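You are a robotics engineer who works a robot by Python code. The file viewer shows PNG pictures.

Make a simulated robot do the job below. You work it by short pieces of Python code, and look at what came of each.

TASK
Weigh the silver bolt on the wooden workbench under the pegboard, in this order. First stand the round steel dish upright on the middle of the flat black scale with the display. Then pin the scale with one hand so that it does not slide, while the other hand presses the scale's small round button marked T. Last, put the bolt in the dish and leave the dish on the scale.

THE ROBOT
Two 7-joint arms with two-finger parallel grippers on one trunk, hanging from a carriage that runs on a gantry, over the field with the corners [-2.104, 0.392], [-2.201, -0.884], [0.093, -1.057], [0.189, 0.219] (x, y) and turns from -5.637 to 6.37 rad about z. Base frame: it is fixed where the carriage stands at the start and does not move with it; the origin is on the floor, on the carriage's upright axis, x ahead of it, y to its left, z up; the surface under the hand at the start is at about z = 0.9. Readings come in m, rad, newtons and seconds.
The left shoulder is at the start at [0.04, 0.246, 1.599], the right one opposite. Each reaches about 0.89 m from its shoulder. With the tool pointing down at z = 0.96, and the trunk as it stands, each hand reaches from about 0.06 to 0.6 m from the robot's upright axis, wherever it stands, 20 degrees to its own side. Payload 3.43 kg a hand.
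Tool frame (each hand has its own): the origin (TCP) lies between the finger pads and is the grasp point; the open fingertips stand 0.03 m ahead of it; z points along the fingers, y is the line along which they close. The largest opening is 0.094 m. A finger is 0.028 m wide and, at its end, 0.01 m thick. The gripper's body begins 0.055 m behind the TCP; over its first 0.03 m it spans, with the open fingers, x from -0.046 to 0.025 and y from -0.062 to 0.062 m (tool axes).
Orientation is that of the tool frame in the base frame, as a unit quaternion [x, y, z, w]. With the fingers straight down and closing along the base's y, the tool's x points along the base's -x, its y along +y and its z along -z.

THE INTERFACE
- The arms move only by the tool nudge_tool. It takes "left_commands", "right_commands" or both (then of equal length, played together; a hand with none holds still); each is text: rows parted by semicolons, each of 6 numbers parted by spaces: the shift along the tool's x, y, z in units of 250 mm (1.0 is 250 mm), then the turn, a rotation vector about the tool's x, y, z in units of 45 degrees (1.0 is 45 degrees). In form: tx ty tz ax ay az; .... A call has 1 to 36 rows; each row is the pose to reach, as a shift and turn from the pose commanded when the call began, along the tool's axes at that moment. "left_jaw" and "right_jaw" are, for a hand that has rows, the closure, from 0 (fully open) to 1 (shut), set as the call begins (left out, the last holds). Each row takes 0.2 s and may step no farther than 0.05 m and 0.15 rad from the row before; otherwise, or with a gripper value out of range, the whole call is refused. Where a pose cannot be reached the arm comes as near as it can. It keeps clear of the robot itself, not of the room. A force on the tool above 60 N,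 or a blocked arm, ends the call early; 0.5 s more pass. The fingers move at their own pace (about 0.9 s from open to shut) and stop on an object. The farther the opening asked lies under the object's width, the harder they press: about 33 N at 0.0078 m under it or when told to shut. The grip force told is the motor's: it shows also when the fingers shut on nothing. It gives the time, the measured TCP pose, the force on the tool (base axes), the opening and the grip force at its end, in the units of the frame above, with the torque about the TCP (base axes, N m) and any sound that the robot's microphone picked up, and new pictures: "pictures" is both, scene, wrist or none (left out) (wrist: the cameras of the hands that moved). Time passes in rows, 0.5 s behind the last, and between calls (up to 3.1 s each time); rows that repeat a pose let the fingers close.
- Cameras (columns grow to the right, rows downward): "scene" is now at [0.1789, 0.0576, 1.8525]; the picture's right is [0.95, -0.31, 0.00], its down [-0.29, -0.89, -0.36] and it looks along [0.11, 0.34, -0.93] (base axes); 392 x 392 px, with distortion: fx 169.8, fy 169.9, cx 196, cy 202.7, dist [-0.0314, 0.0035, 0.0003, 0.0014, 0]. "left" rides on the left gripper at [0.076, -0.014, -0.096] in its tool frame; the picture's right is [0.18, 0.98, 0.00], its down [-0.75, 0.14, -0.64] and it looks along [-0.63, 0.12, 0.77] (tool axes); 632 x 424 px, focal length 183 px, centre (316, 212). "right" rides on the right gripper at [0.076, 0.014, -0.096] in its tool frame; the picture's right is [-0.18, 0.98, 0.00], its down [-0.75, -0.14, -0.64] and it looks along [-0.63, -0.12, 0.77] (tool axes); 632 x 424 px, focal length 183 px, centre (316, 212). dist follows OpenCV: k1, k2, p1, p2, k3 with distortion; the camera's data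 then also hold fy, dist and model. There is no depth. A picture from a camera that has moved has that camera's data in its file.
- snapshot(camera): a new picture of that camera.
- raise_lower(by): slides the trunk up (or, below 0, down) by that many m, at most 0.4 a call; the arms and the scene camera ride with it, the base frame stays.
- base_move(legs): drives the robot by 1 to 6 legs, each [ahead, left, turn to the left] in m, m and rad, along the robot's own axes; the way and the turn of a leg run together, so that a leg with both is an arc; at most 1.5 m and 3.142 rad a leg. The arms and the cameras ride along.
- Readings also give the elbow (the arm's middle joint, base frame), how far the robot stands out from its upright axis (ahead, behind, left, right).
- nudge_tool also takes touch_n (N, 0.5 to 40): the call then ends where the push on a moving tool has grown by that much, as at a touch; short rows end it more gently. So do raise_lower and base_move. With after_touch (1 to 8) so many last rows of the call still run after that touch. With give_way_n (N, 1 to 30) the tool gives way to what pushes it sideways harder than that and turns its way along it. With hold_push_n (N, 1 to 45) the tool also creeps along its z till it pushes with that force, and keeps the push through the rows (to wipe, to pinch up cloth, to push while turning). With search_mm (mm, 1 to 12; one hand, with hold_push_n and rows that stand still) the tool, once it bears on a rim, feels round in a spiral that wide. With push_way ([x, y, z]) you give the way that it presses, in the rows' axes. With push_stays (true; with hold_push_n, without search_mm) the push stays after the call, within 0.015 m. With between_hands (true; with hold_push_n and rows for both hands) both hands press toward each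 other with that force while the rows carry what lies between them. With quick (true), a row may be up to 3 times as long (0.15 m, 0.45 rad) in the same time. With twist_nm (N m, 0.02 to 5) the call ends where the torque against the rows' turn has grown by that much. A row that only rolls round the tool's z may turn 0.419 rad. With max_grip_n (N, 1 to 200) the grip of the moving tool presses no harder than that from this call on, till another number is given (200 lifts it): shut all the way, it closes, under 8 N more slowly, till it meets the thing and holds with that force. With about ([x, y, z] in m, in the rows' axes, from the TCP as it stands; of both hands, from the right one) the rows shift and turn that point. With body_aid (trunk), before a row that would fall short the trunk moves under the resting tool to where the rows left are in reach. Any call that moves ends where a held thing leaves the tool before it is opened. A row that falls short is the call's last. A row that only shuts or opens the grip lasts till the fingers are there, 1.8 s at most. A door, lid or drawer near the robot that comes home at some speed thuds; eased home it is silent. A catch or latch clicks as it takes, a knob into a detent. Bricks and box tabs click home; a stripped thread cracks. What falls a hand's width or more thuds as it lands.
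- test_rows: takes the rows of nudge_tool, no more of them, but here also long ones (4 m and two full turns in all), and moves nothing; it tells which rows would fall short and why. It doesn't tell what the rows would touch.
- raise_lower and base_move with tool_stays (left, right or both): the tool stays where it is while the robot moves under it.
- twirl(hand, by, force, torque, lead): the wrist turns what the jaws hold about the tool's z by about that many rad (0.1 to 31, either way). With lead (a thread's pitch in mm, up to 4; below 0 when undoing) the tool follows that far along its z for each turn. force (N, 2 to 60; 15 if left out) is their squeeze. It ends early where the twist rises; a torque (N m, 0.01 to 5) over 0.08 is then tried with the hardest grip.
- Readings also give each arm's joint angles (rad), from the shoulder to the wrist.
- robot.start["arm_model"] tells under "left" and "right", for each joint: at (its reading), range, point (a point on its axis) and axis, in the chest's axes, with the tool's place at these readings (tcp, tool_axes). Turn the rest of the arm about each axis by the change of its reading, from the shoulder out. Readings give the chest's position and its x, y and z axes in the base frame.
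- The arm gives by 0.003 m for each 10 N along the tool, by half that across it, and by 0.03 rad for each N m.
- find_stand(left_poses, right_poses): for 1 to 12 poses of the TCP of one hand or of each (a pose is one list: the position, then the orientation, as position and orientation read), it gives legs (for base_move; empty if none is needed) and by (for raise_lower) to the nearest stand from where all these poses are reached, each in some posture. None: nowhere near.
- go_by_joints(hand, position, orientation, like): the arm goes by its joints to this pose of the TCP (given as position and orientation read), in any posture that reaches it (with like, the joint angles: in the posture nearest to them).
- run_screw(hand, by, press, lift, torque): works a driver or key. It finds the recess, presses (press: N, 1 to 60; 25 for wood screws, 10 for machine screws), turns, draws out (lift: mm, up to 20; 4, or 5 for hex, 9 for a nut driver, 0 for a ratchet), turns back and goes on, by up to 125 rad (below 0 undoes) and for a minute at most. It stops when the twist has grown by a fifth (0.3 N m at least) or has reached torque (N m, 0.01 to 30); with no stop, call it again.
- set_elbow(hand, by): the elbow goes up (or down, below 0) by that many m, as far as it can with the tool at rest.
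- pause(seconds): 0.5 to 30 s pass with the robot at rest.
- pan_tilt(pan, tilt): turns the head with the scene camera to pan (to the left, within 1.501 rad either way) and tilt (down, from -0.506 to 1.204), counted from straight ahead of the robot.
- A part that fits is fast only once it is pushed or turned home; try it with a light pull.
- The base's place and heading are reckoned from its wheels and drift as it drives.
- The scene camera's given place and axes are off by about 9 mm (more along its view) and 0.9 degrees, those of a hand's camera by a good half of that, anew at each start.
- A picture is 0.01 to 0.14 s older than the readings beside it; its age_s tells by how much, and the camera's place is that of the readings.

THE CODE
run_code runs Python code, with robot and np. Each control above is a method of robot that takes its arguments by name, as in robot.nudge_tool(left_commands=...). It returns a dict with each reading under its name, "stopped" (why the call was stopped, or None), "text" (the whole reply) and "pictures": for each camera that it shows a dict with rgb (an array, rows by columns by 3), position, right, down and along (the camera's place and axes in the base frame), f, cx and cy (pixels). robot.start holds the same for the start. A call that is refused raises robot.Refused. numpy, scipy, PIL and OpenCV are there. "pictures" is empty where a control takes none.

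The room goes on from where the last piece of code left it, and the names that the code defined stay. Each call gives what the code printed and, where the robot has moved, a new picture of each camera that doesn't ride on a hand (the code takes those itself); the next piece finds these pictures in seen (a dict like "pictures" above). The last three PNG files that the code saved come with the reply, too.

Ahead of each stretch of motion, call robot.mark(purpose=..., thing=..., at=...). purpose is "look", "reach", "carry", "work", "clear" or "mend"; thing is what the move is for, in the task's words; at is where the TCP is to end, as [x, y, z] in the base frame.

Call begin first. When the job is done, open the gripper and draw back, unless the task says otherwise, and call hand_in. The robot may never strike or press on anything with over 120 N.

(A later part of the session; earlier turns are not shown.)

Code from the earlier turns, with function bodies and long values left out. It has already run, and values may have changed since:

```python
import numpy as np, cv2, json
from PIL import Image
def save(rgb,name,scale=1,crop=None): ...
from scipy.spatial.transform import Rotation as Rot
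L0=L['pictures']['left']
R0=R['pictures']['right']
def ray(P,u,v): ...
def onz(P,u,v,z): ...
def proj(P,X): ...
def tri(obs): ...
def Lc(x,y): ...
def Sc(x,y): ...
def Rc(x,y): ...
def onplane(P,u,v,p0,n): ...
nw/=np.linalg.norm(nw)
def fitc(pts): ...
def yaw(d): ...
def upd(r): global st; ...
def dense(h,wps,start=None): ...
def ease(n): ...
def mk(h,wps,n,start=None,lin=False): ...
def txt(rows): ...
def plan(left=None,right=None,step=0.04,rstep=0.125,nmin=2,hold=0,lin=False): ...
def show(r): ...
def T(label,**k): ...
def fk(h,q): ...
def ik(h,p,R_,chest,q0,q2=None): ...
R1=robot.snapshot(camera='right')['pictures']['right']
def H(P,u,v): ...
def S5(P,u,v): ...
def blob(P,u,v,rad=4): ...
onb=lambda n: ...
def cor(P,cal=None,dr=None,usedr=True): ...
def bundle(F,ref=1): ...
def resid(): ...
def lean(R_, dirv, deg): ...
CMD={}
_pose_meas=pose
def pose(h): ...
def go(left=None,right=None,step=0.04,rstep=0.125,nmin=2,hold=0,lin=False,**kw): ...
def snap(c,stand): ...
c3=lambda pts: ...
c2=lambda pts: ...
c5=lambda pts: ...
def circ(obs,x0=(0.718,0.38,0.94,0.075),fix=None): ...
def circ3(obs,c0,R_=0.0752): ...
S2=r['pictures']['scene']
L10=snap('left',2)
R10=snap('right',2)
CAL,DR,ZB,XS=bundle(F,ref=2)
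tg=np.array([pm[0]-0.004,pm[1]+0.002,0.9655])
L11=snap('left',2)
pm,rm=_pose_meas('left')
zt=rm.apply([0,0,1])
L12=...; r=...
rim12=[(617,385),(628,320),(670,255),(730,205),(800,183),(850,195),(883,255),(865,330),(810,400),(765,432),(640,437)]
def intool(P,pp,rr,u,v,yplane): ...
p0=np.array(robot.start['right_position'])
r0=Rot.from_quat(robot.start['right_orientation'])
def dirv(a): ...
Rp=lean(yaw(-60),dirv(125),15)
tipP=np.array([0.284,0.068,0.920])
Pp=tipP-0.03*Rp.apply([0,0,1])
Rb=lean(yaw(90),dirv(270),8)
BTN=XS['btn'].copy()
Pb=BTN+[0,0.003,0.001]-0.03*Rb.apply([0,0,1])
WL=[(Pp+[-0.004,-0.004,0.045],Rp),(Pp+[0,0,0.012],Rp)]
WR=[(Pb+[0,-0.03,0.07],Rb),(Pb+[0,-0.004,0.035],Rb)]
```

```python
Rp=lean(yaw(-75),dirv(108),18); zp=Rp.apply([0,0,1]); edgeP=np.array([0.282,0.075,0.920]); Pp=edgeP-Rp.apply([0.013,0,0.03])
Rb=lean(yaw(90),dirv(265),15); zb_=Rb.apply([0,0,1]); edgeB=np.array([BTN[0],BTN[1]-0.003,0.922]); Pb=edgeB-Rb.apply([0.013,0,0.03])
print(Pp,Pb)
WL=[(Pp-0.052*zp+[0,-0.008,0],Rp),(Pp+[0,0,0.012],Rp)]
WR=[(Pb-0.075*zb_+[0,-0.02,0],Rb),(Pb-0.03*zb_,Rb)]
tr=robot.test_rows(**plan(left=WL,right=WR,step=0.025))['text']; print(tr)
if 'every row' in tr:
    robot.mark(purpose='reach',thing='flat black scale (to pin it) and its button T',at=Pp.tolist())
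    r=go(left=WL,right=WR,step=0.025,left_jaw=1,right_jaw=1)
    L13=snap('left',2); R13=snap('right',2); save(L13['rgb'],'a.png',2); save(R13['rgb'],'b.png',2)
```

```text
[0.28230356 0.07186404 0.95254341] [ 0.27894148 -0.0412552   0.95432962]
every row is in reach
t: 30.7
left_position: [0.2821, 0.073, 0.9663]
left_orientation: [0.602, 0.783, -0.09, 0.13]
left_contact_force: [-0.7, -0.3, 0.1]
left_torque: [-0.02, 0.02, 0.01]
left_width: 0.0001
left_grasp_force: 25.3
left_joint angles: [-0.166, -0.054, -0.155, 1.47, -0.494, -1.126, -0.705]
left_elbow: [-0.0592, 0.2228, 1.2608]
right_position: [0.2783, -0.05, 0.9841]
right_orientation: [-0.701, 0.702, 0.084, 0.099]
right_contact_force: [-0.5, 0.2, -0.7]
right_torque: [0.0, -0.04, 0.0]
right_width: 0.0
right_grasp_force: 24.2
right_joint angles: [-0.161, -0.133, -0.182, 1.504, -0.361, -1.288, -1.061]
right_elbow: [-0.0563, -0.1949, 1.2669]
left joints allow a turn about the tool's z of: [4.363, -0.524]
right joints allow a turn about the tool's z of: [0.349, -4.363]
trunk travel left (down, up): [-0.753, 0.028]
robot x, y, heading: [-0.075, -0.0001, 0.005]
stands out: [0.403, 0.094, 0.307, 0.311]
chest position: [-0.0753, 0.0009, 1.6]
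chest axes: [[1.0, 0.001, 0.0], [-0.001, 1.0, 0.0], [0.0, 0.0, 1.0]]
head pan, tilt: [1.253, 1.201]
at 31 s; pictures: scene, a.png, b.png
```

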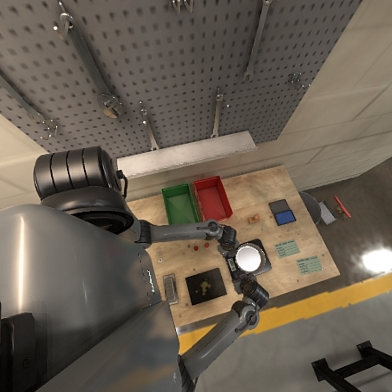

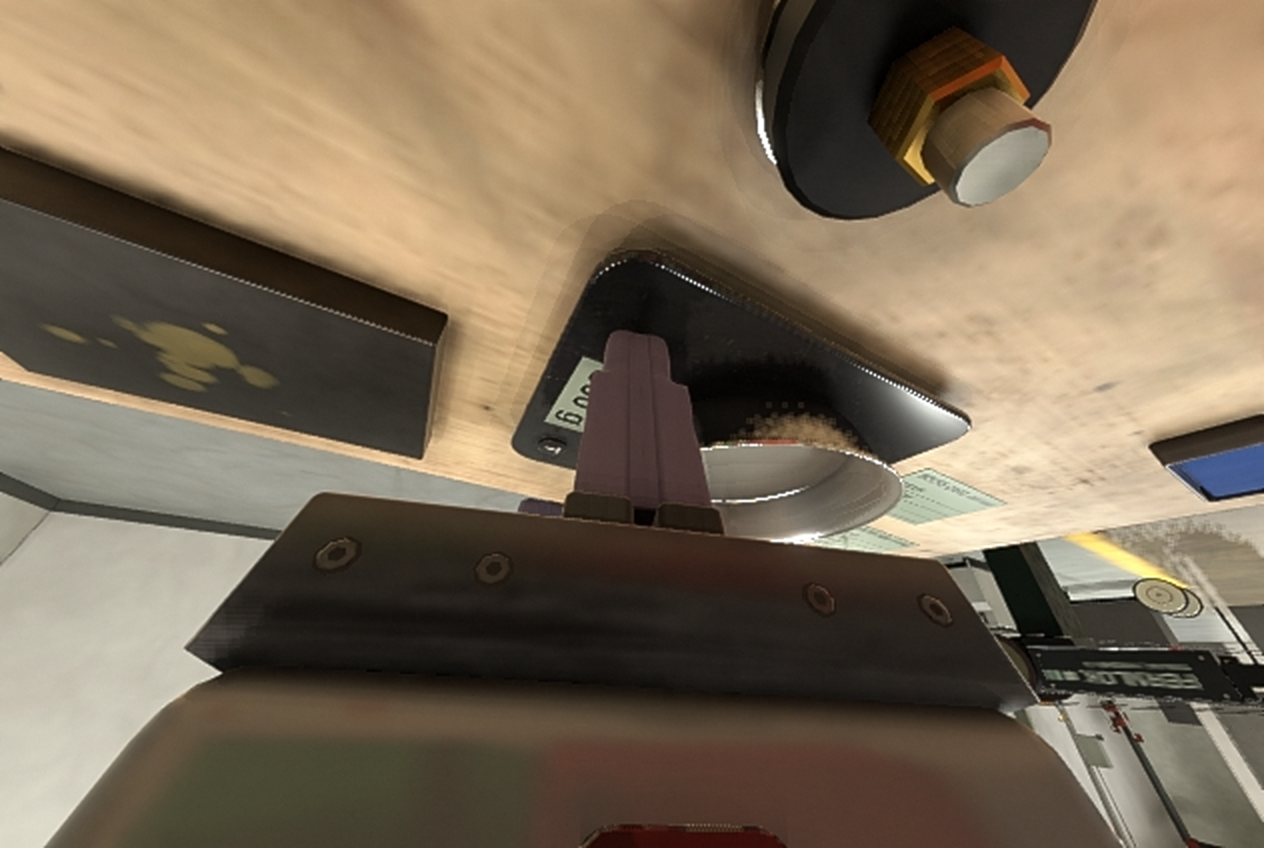

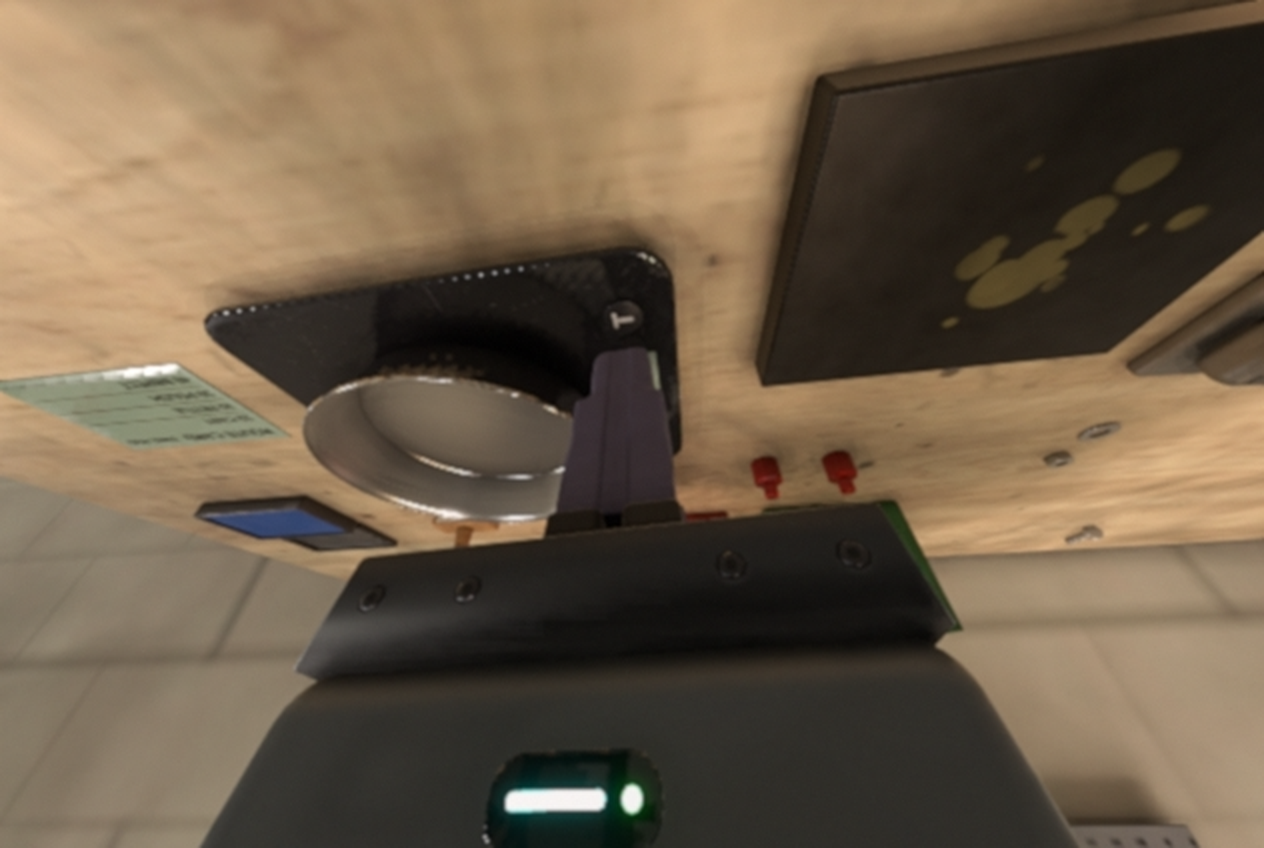

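```python
print('btn',tri([H(cor(R13),623,319),H(cor(L13),552,445),H(cor(L11),541,445),H(cor(L10),521,399)]),onz(*H(cor(R13),623,319),0.9218))
robot.mark(purpose='work',thing='flat black scale (pin it)',at=Pp.tolist())
way=Rp.inv().apply([0,0,-1])
cm=plan(left=[(Pp+[0,0,0.002],Rp)],step=0.004,hold=5)
r=upd(robot.nudge_tool(**cm,hold_push_n=8,push_way=way.tolist(),push_stays=True)); print(r['text']); CMD.pop('left',None)
L14=snap('left',2); S14=snap('scene',2); save(L14['rgb'],'a.png',8,(240,150,340,250)); save(S14['rgb'],'b.png',14,(215,235,280,290))
```

```text
btn (array([ 0.28054427, -0.04371138,  0.92018616]), [0.001, 0.0015, 0.001, 0.0009]) [ 0.27935472 -0.04483491  0.9218    ]
t: 32.6
left_position: [0.2818, 0.0737, 0.9509]
left_orientation: [0.602, 0.783, -0.09, 0.129]
left_contact_force: [-2.0, 1.1, 9.2]
left_mean force: [-3.13, 0.6, 9.77]
left_still pressing with: 8
left_torque: [0.03, 0.19, 0.0]
left_width: 0.0001
left_grasp_force: 25.7
left_joint angles: [-0.145, -0.042, -0.173, 1.412, -0.473, -1.084, -0.71]
left_elbow: [-0.054, 0.2263, 1.2622]
right_position: [0.2781, -0.0497, 0.9836]
right_orientation: [-0.701, 0.701, 0.085, 0.1]
right_contact_force: [-0.2, 0.2, -0.3]
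right_mean force: [-0.19, -0.11, -0.17]
right_torque: [-0.02, 0.02, 0.02]
right_width: 0.0
right_grasp_force: 23.7
right_joint angles: [-0.161, -0.133, -0.182, 1.503, -0.361, -1.286, -1.063]
right_elbow: [-0.0563, -0.1949, 1.2669]
left joints allow a turn about the tool's z of: [4.363, -0.524]
trunk travel left (down, up): [-0.753, 0.028]
robot x, y, heading: [-0.075, -0.0001, 0.005]
stands out: [0.403, 0.094, 0.306, 0.31]
chest position: [-0.0753, 0.001, 1.6001]
chest axes: [[1.0, 0.001, -0.0001], [-0.001, 1.0, 0.0002], [0.0001, -0.0002, 1.0]]
head pan, tilt: [1.253, 1.201]
at 33 s; pictures: scene, a.png, b.png
```

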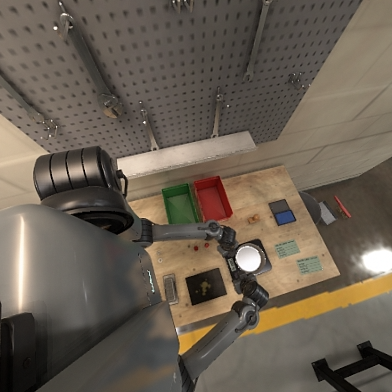

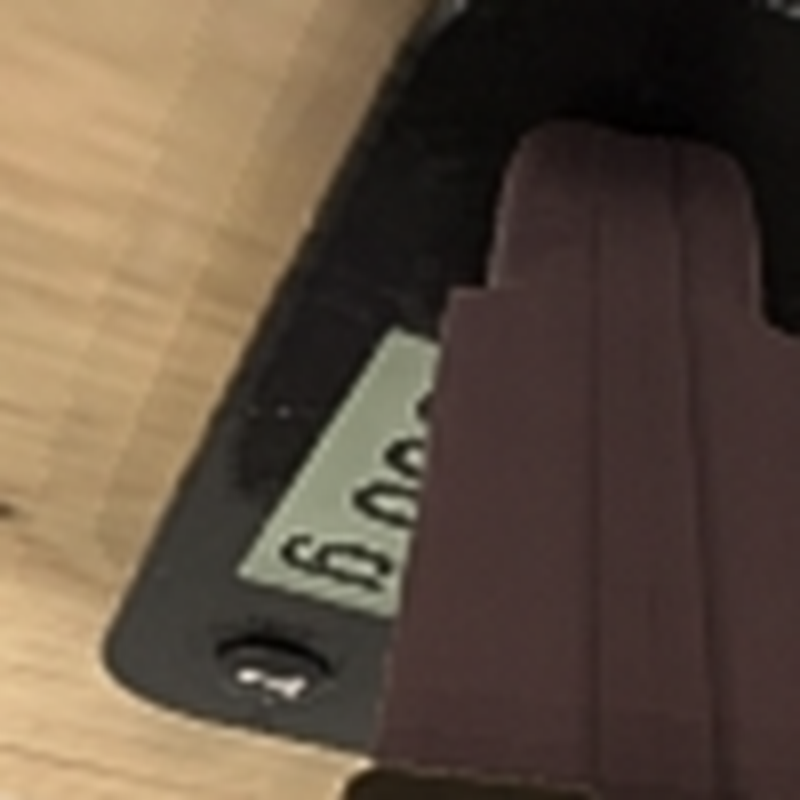

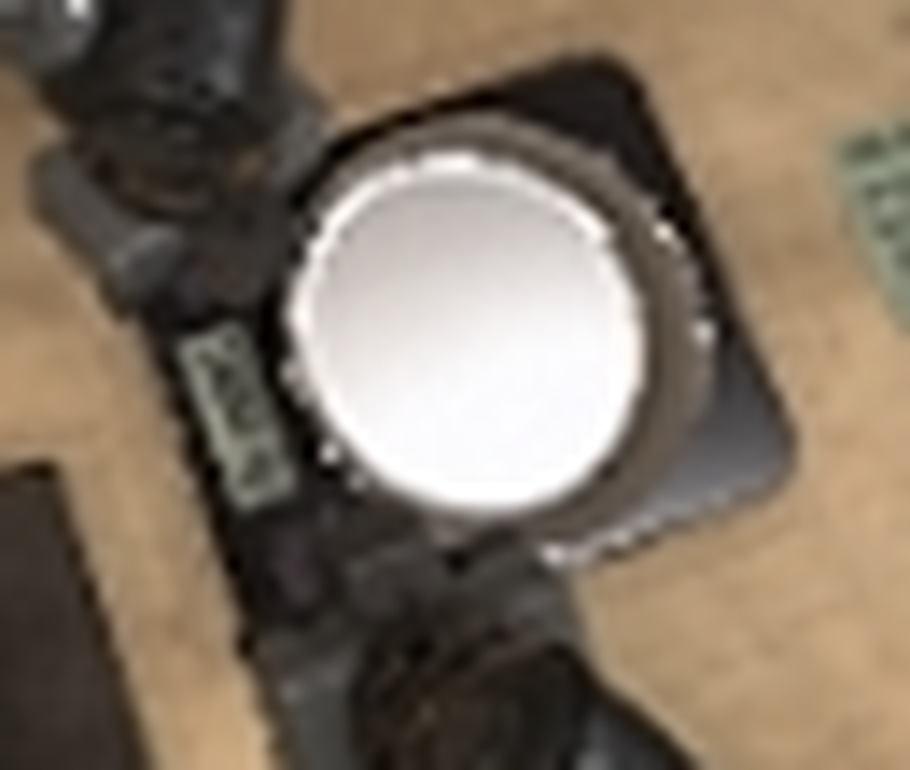

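```python
CMD.pop('right',None)
edgeB=np.array([0.2803,-0.0455,0.9215]); Pb=edgeB-Rb.apply([0.013,0,0.03])
p0,r0=pose('right')
up=np.array([0,0,1.])
A=Pb+0.004*up
pts=[p0+(A-p0)*s for s in np.linspace(0,1,6)[1:]]+[Pb+up*d for d in (0.0025,0.001,-0.0005,-0.002,-0.0035,-0.005,-0.0065)]
last=pts[-1]; pts+=[last,last+0.008*up,last+0.008*up-0.012*zb_,last+0.008*up-0.024*zb_]
rows=np.array([[*(r0.inv().apply(p-p0)/0.25),0,0,0] for p in pts])
robot.mark(purpose='work',thing="scale's button marked T",at=Pb.tolist())
r=upd(robot.nudge_tool(right_commands=txt(rows),touch_n=6,after_touch=4)); print(r['text'])
L15=snap('left',2); R15=snap('right',2); S15=snap('scene',2); save(L15['rgb'],'a.png',8,(240,150,340,270)); save(S15['rgb'],'b.png',14,(215,235,280,290)); save(R15['rgb'],'c.png',2)
```

```text
t: 36.8
left_position: [0.2819, 0.0737, 0.9509]
left_orientation: [0.602, 0.783, -0.089, 0.129]
left_contact_force: [-2.3, 0.6, 8.6]
left_still pressing with: 8
left_torque: [0.08, 0.08, 0.03]
left_width: 0.0001
left_grasp_force: 26.3
left_joint angles: [-0.145, -0.042, -0.173, 1.414, -0.473, -1.084, -0.71]
left_elbow: [-0.054, 0.2263, 1.2622]
right_position: [0.2796, -0.0464, 0.9831]
right_orientation: [-0.701, 0.701, 0.086, 0.1]
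right_contact_force: [0.7, 0.4, -0.3]
right_torque: [0.01, 0.0, -0.02]
right_width: 0.0
right_grasp_force: 23.4
right_joint angles: [-0.152, -0.127, -0.19, 1.492, -0.368, -1.281, -1.045]
right_elbow: [-0.0573, -0.195, 1.2606]
right joints allow a turn about the tool's z of: [0.349, -4.363]
a touch in row 13; it went on from row 14
trunk travel left (down, up): [-0.753, 0.028]
robot x, y, heading: [-0.075, -0.0001, 0.005]
stands out: [0.404, 0.094, 0.306, 0.31]
chest position: [-0.0753, 0.001, 1.6]
chest axes: [[1.0, 0.001, -0.0001], [-0.001, 1.0, 0.0002], [0.0001, -0.0002, 1.0]]
head pan, tilt: [1.253, 1.201]
heard: click
at 37 s; pictures: scene, a.png, b.png, c.png
```

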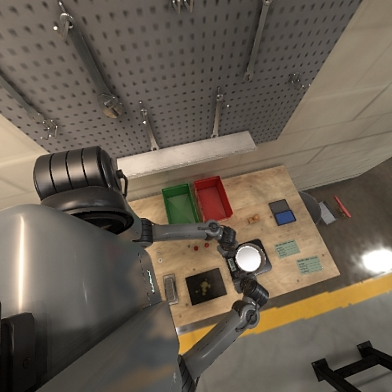

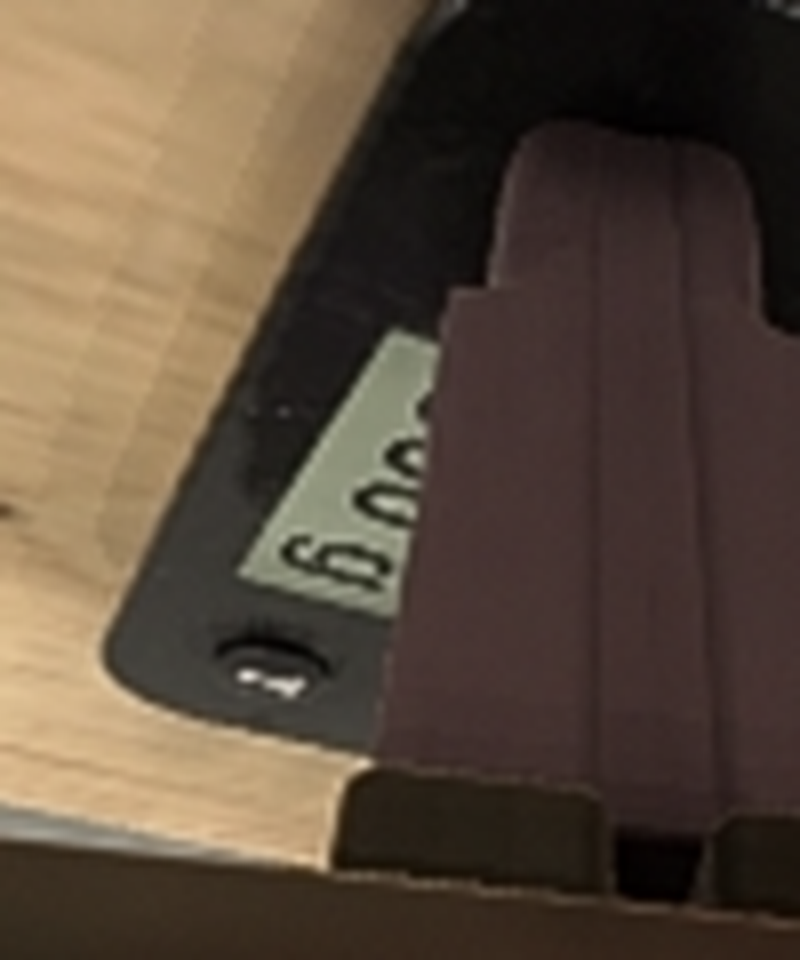

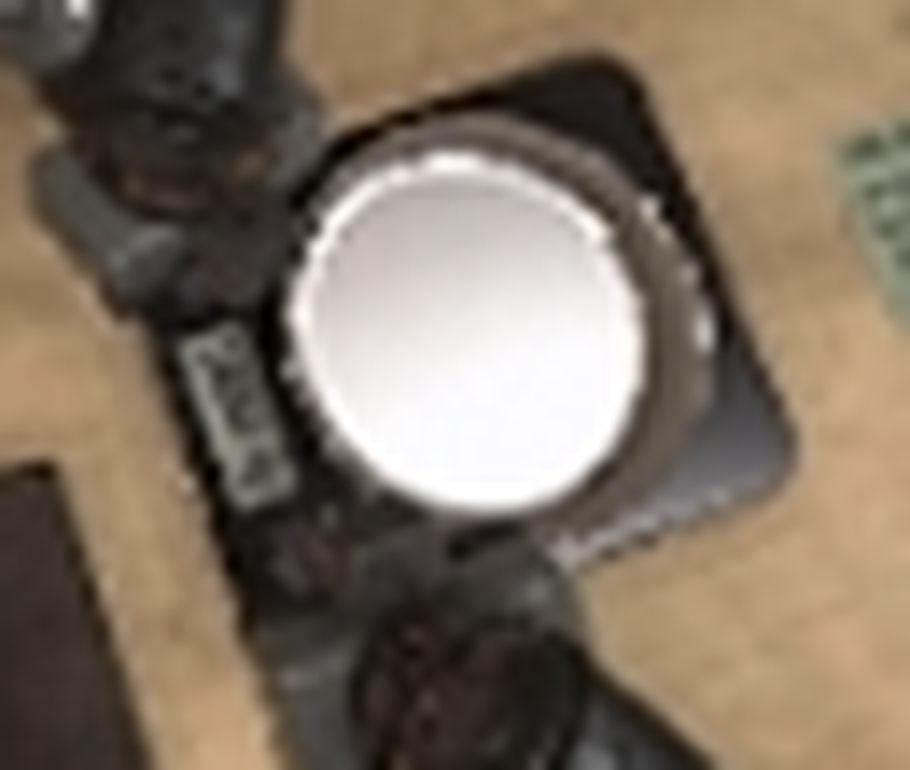

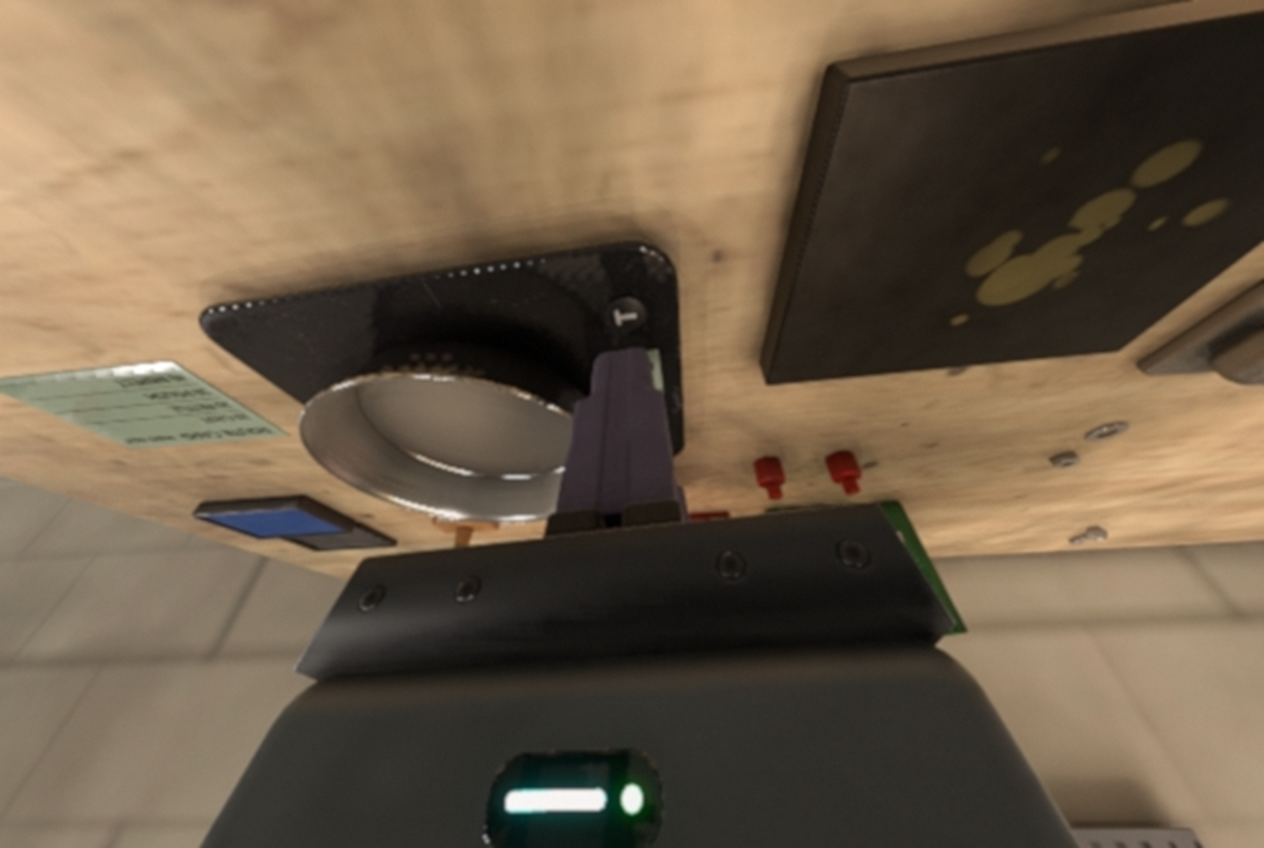

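```python
r=upd(robot.pause(seconds=1.0)); print(r['t'],r['left_contact_force'],r.get('left_mean force'),r['text'][-120:])
L16=snap('left',2); save(L16['rgb'],'a.png',8,(240,150,340,270))
```

```text
37.8 [-3.8, 0.1, 8.6] [-2.93, 0.58, 8.86] , 1.6]
chest axes: [[1.0, 0.001, -0.0001], [-0.001, 1.0, 0.0002], [0.0001, -0.0002, 1.0]]
head pan, tilt: [1.253, 1.201]
at 38 s; pictures: scene, a.png
```

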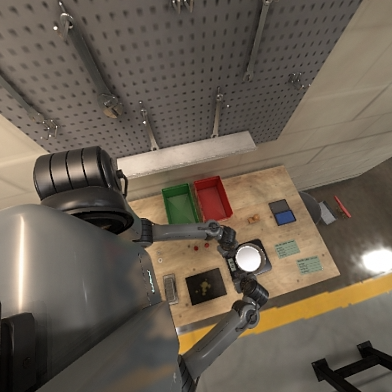

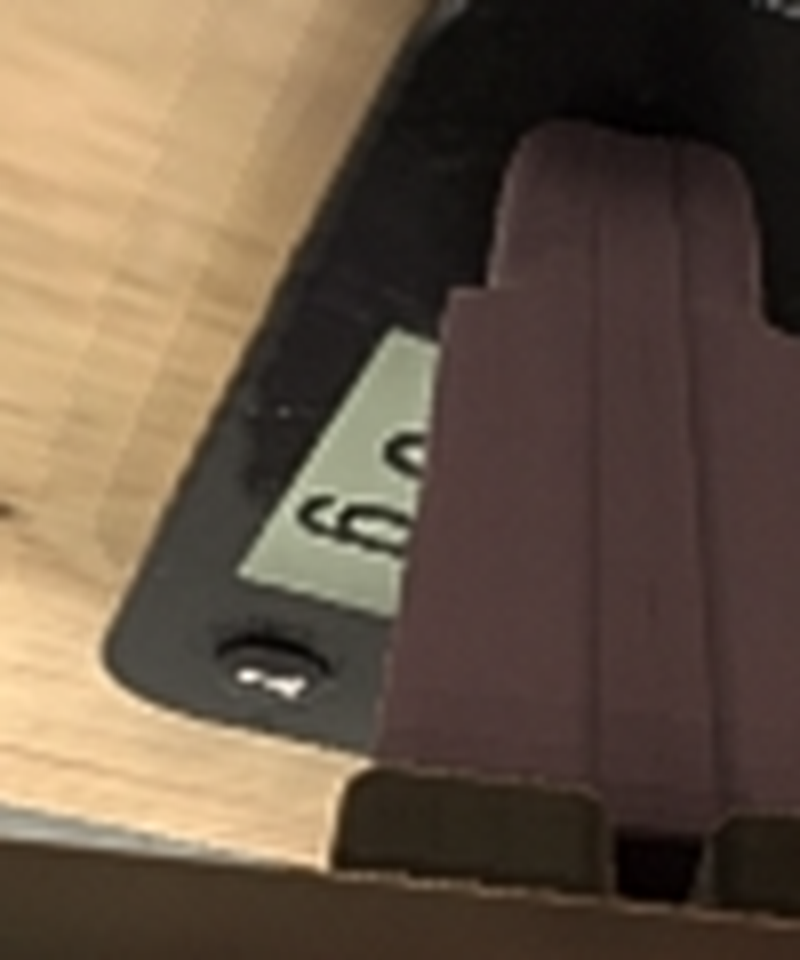

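```python
def crop(P,c,s,rad=25): 
    return np.asarray(Image.fromarray(np.asarray(P['rgb']).astype(np.uint8)).crop((c[0]-rad,c[1]-rad,c[0]+rad,c[1]+rad)).resize((2*rad*s,2*rad*s),Image.BICUBIC))
save(np.hstack([crop(R1,(604,295),10),crop(R10,(521,301),10),crop(R15,(544,267),10)]),'a.png')
print(tri([H(cor(R1),1208,590),H(cor(R10),1042,603),H(cor(R15),1090,535),H(cor(R13),1085,535)]))
print(onz(*H(cor(R10),1042,603),0.908),onz(*H(cor(R1),1208,590),0.908),onz(*H(cor(R15),1090,535),0.908))
for n,(u,v) in dict(blue=(1245,595),blockcorner=(1186,543),plate=(1193,492),wall1=(960,628),wall2=(1200,616)).items(): print(n,onz(*H(cor(R10),u,v),0.9).round(3))
for n,(u,v) in dict(sh_r_back=(247,131),sh_l_back=(116,160)).items(): print(n,onplane(cor(S2),u,v,[0.863,0.47,0.9],nw).round(3))
print('front',onz(cor(S2),256,148,1.28).round(3),onz(cor(S2),128,176,1.28).round(3))
save(S15['rgb'],'b.png',3)
```

```text
(array([-0.25926153,  0.44670584,  0.91051944]), [0.0021, 0.0033, 0.0032, 0.001])
[-0.2647976   0.45898745  0.908     ] [-0.27310621  0.4588572   0.908     ] [-0.26129078  0.44580692  0.908     ]
blue [-0.61   0.518  0.9  ]
blockcorner [-0.385  0.311  0.9  ]
plate [-0.306  0.182  0.9  ]
wall1 [-0.18   0.568  0.9  ]
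wall2 [-0.6  0.6  0.9]
sh_r_back [0.491 0.498 1.285]
sh_l_back [-0.066  0.54   1.282]
front [0.49  0.408 1.28 ] [-0.034  0.452  1.28 ]
at 38 s; pictures: a.png, b.png
```

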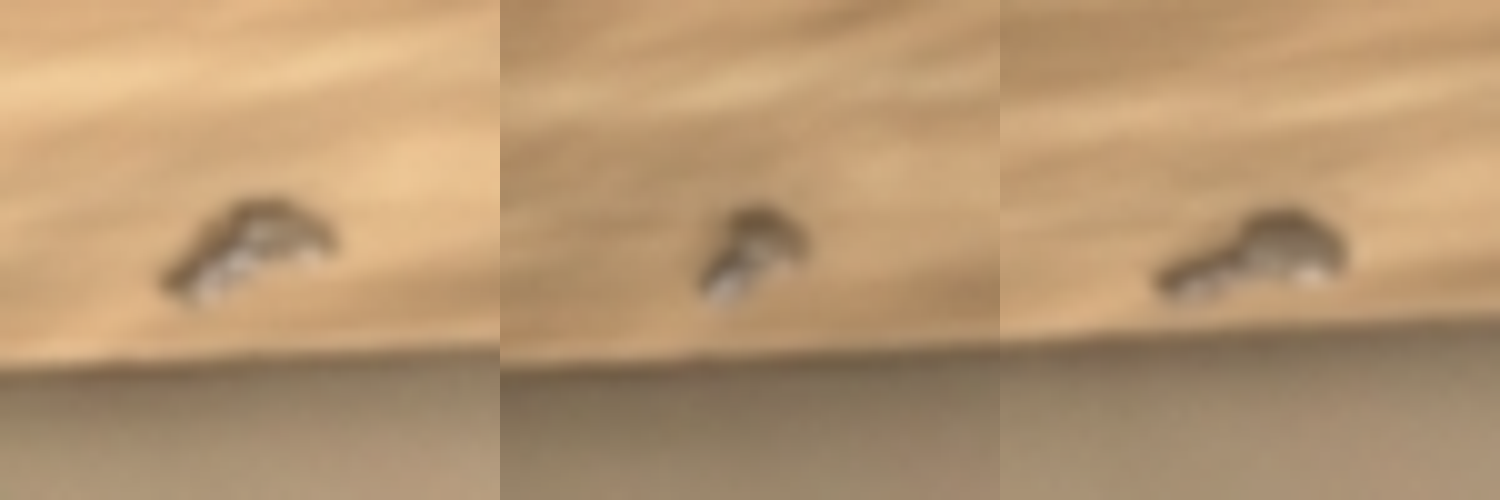

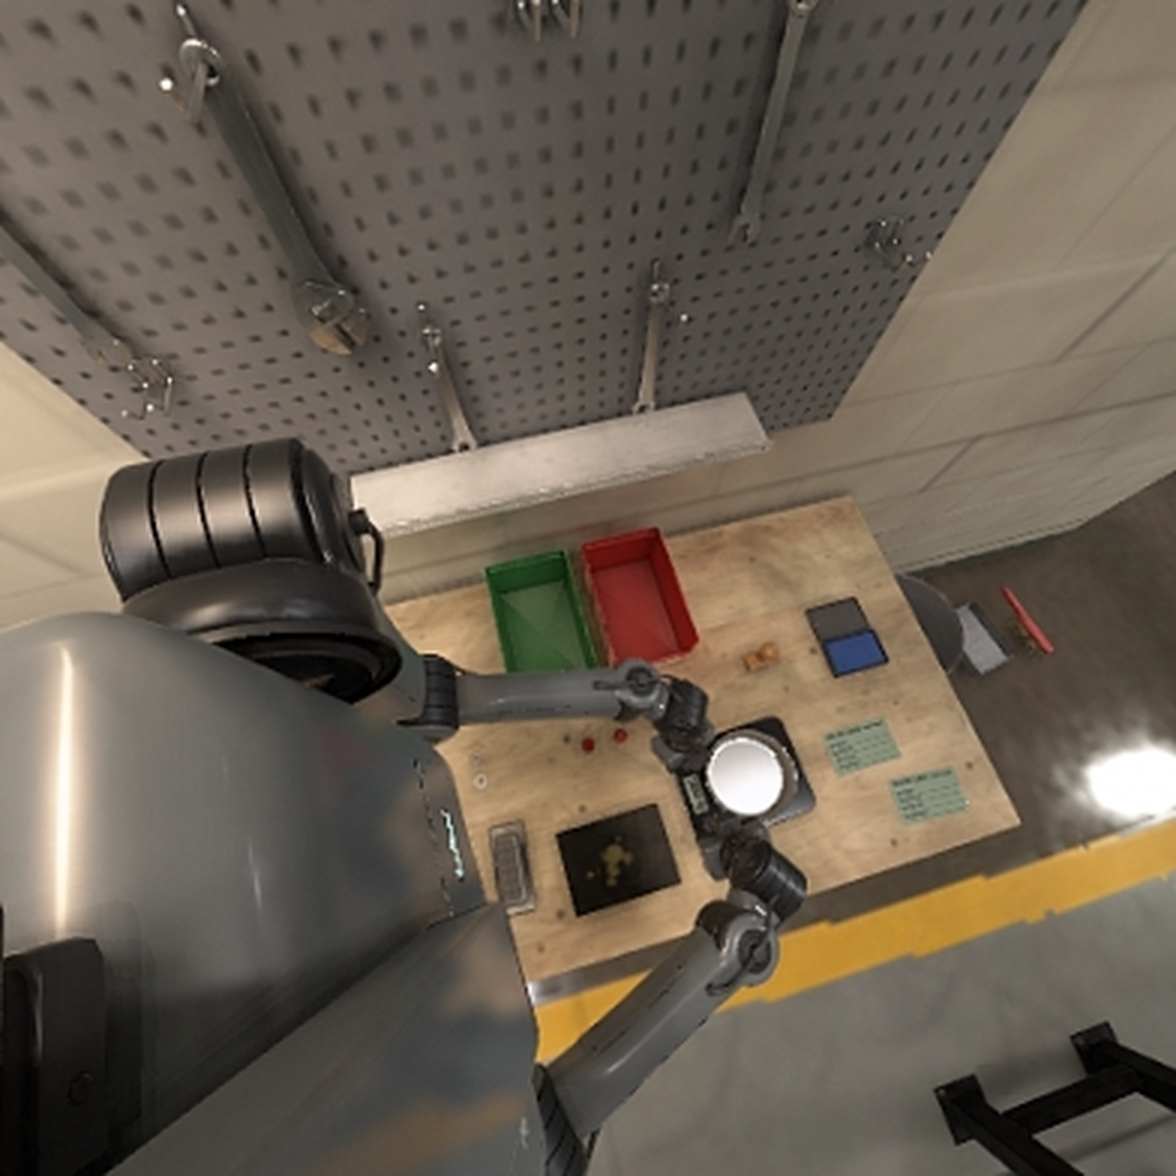

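```python
hd=tri([(cor(R1),606,292.7),(cor(R10),522,299.5),(cor(R15),547.7,266)]); tp=tri([(cor(R1),597.5,298),(cor(R10),517.3,304.3),(cor(R15),535.7,270)])
print(hd,tp)
for P,a,b in((R1,(606,292.7),(597.5,298)),(R10,(522,299.5),(517.3,304.3)),(R15,(547.7,266),(535.7,270))):
    A=onz(cor(P),*a,0.91);B=onz(cor(P),*b,0.906); print(A.round(3),B.round(3),np.degrees(np.arctan2(*(B-A)[1::-1])).round(0),np.linalg.norm(B-A).round(3))
CMD.clear()
pl,rl=pose('left'); pr,rr=pose('right')
WL=[(pl-0.06*zp,rl),(np.array([0.25,0.17,1.06]),lean(yaw(-30),dirv(110),6)),(np.array([0.21,0.27,1.08]),yaw(10))]
WR=[(pr-0.04*zb_,rr),(np.array([0.27,-0.22,1.07]),yaw(70))]
T('out',left=WL,right=WR)
```

```text
(array([-0.254547  ,  0.43150552,  0.91226343]), [0.0013, 0.0026, 0.0031]) (array([-0.25961539,  0.47278574,  0.91071177]), [0.0022, 0.0019, 0.0029])
[-0.265  0.441  0.91 ] [-0.279  0.49   0.906] 106.0 0.051
[-0.26   0.442  0.91 ] [-0.271  0.491  0.906] 103.0 0.05
[-0.256  0.43   0.91 ] [-0.266  0.48   0.906] 101.0 0.052
out -> every row is in reach
at 38 s; pictures: scene
```

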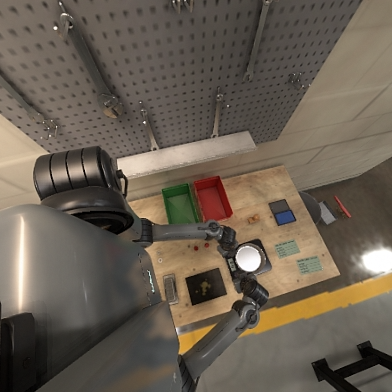

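```python
WL=[(pl-0.055*zp,rl),(np.array([0.255,0.15,1.055]),lean(yaw(-25),dirv(110),6)),(np.array([0.22,0.24,1.07]),yaw(40))]
tr=robot.test_rows(**plan(left=WL,right=WR,rstep=0.14))['text']; print(tr)
if 'every row' in tr:
    robot.mark(purpose='clear',thing='flat black scale',at=[0.22,0.24,1.07])
    r=go(left=WL,right=WR,rstep=0.14,left_jaw=0.5)
    L17=snap('left',2); R17=snap('right',2); save(L17['rgb'],'a.png',2); save(R17['rgb'],'b.png',2)
```

```text
every row is in reach
t: 42.4
left_position: [0.2214, 0.2399, 1.0677]
left_orientation: [-0.344, 0.939, -0.001, -0.002]
left_contact_force: [0.7, 0.4, 0.1]
left_torque: [-0.02, -0.02, -0.01]
left_width: 0.0468
left_grasp_force: 0.0
left_joint angles: [-0.403, 0.059, -0.115, 2.011, 0.302, -1.607, 0.531]
left_elbow: [-0.1373, 0.2649, 1.2755]
right_position: [0.2698, -0.2208, 1.0701]
right_orientation: [-0.574, 0.819, 0.001, -0.001]
right_contact_force: [-1.2, 1.1, 0.2]
right_torque: [0.03, -0.01, 0.05]
right_width: 0.0
right_grasp_force: 23.9
right_joint angles: [-0.257, -0.031, 0.019, 1.899, -0.318, -1.648, -0.927]
right_elbow: [-0.0887, -0.236, 1.2652]
left joints allow a turn about the tool's z of: [3.665, -3.142]
right joints allow a turn about the tool's z of: [5.061, -2.443]
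trunk travel left (down, up): [-0.753, 0.028]
robot x, y, heading: [-0.075, -0.0001, 0.005]
stands out: [0.397, 0.128, 0.317, 0.316]
chest position: [-0.0752, 0.0009, 1.6]
chest axes: [[1.0, 0.001, 0.0001], [-0.001, 1.0, -0.0001], [-0.0001, 0.0001, 1.0]]
head pan, tilt: [1.253, 1.201]
at 42 s; pictures: scene, a.png, b.png
```

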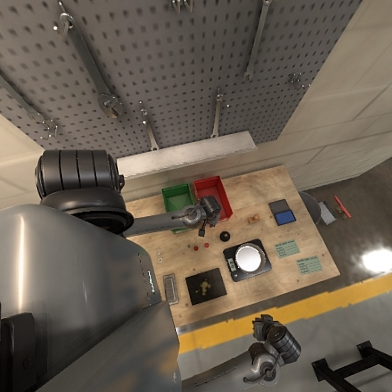

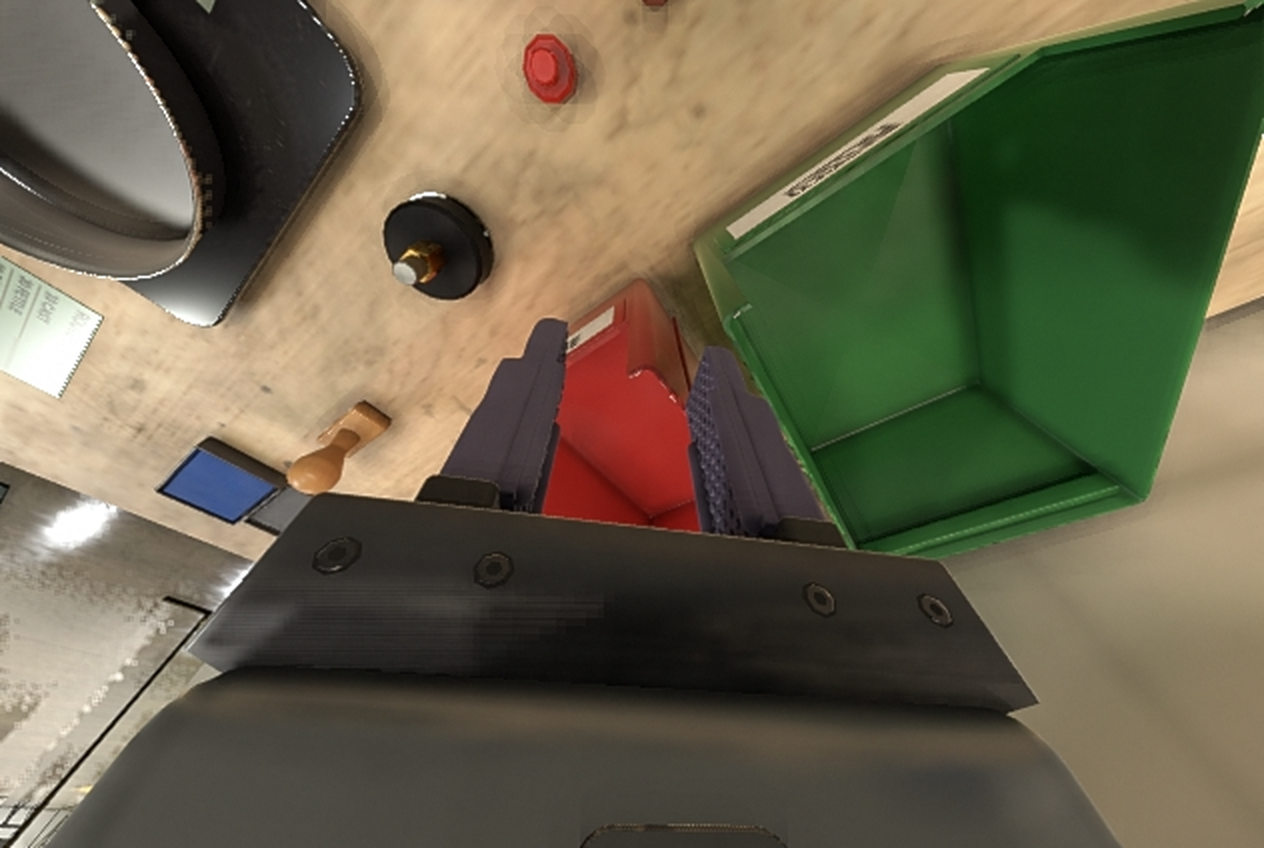

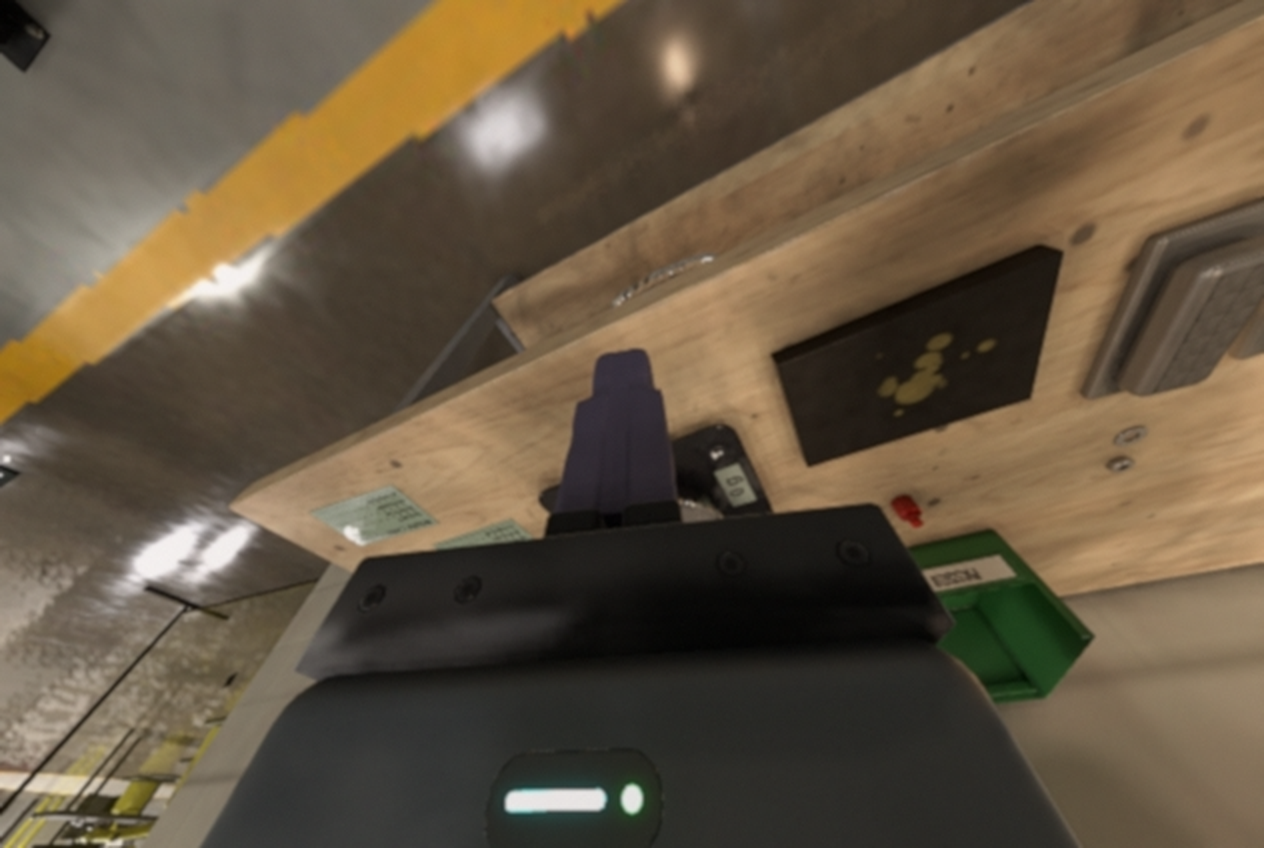

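```python
robot.mark(purpose='reach',thing='silver bolt',at=[-0.26,0.45,0.933])
r=upd(robot.base_move(legs=[[-0.48,0.03,0]])); print(r['text']); CMD.clear()
S3=r['pictures']['scene']; S3['cam']='S'; S3['stand']=3
L18=snap('left',3); R18=snap('right',3)
save(L18['rgb'],'a.png',2); save(S3['rgb'],'b.png',4,(100,100,392,340)); save(R18['rgb'],'c.png',2)
```

```text
t: 45.4
left_position: [-0.2623, 0.2699, 1.0663]
left_orientation: [-0.343, 0.939, 0.0, -0.001]
left_contact_force: [-0.7, 0.0, -0.3]
left_torque: [-0.01, -0.02, -0.02]
left_width: 0.0468
left_grasp_force: 0.1
left_joint angles: [-0.403, 0.059, -0.113, 2.011, 0.3, -1.607, 0.529]
left_elbow: [-0.6193, 0.2902, 1.2763]
right_position: [-0.213, -0.19, 1.0695]
right_orientation: [-0.574, 0.819, 0.001, -0.001]
right_contact_force: [-0.5, 0.7, 0.1]
right_torque: [0.01, 0.0, -0.01]
right_width: 0.0
right_grasp_force: 23.9
right_joint angles: [-0.255, -0.03, 0.017, 1.897, -0.318, -1.648, -0.927]
right_elbow: [-0.5719, -0.2081, 1.2646]
trunk travel left (down, up): [-0.753, 0.028]
robot x, y, heading: [-0.5563, 0.0311, 0.006]
stands out: [0.398, 0.127, 0.317, 0.315]
chest position: [-0.5551, 0.03, 1.5998]
chest axes: [[1.0, 0.001, -0.0001], [-0.001, 1.0, 0.0], [0.0001, 0.0, 1.0]]
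head pan, tilt: [1.253, 1.201]
at 45 s; pictures: scene, a.png, b.png, c.png
```

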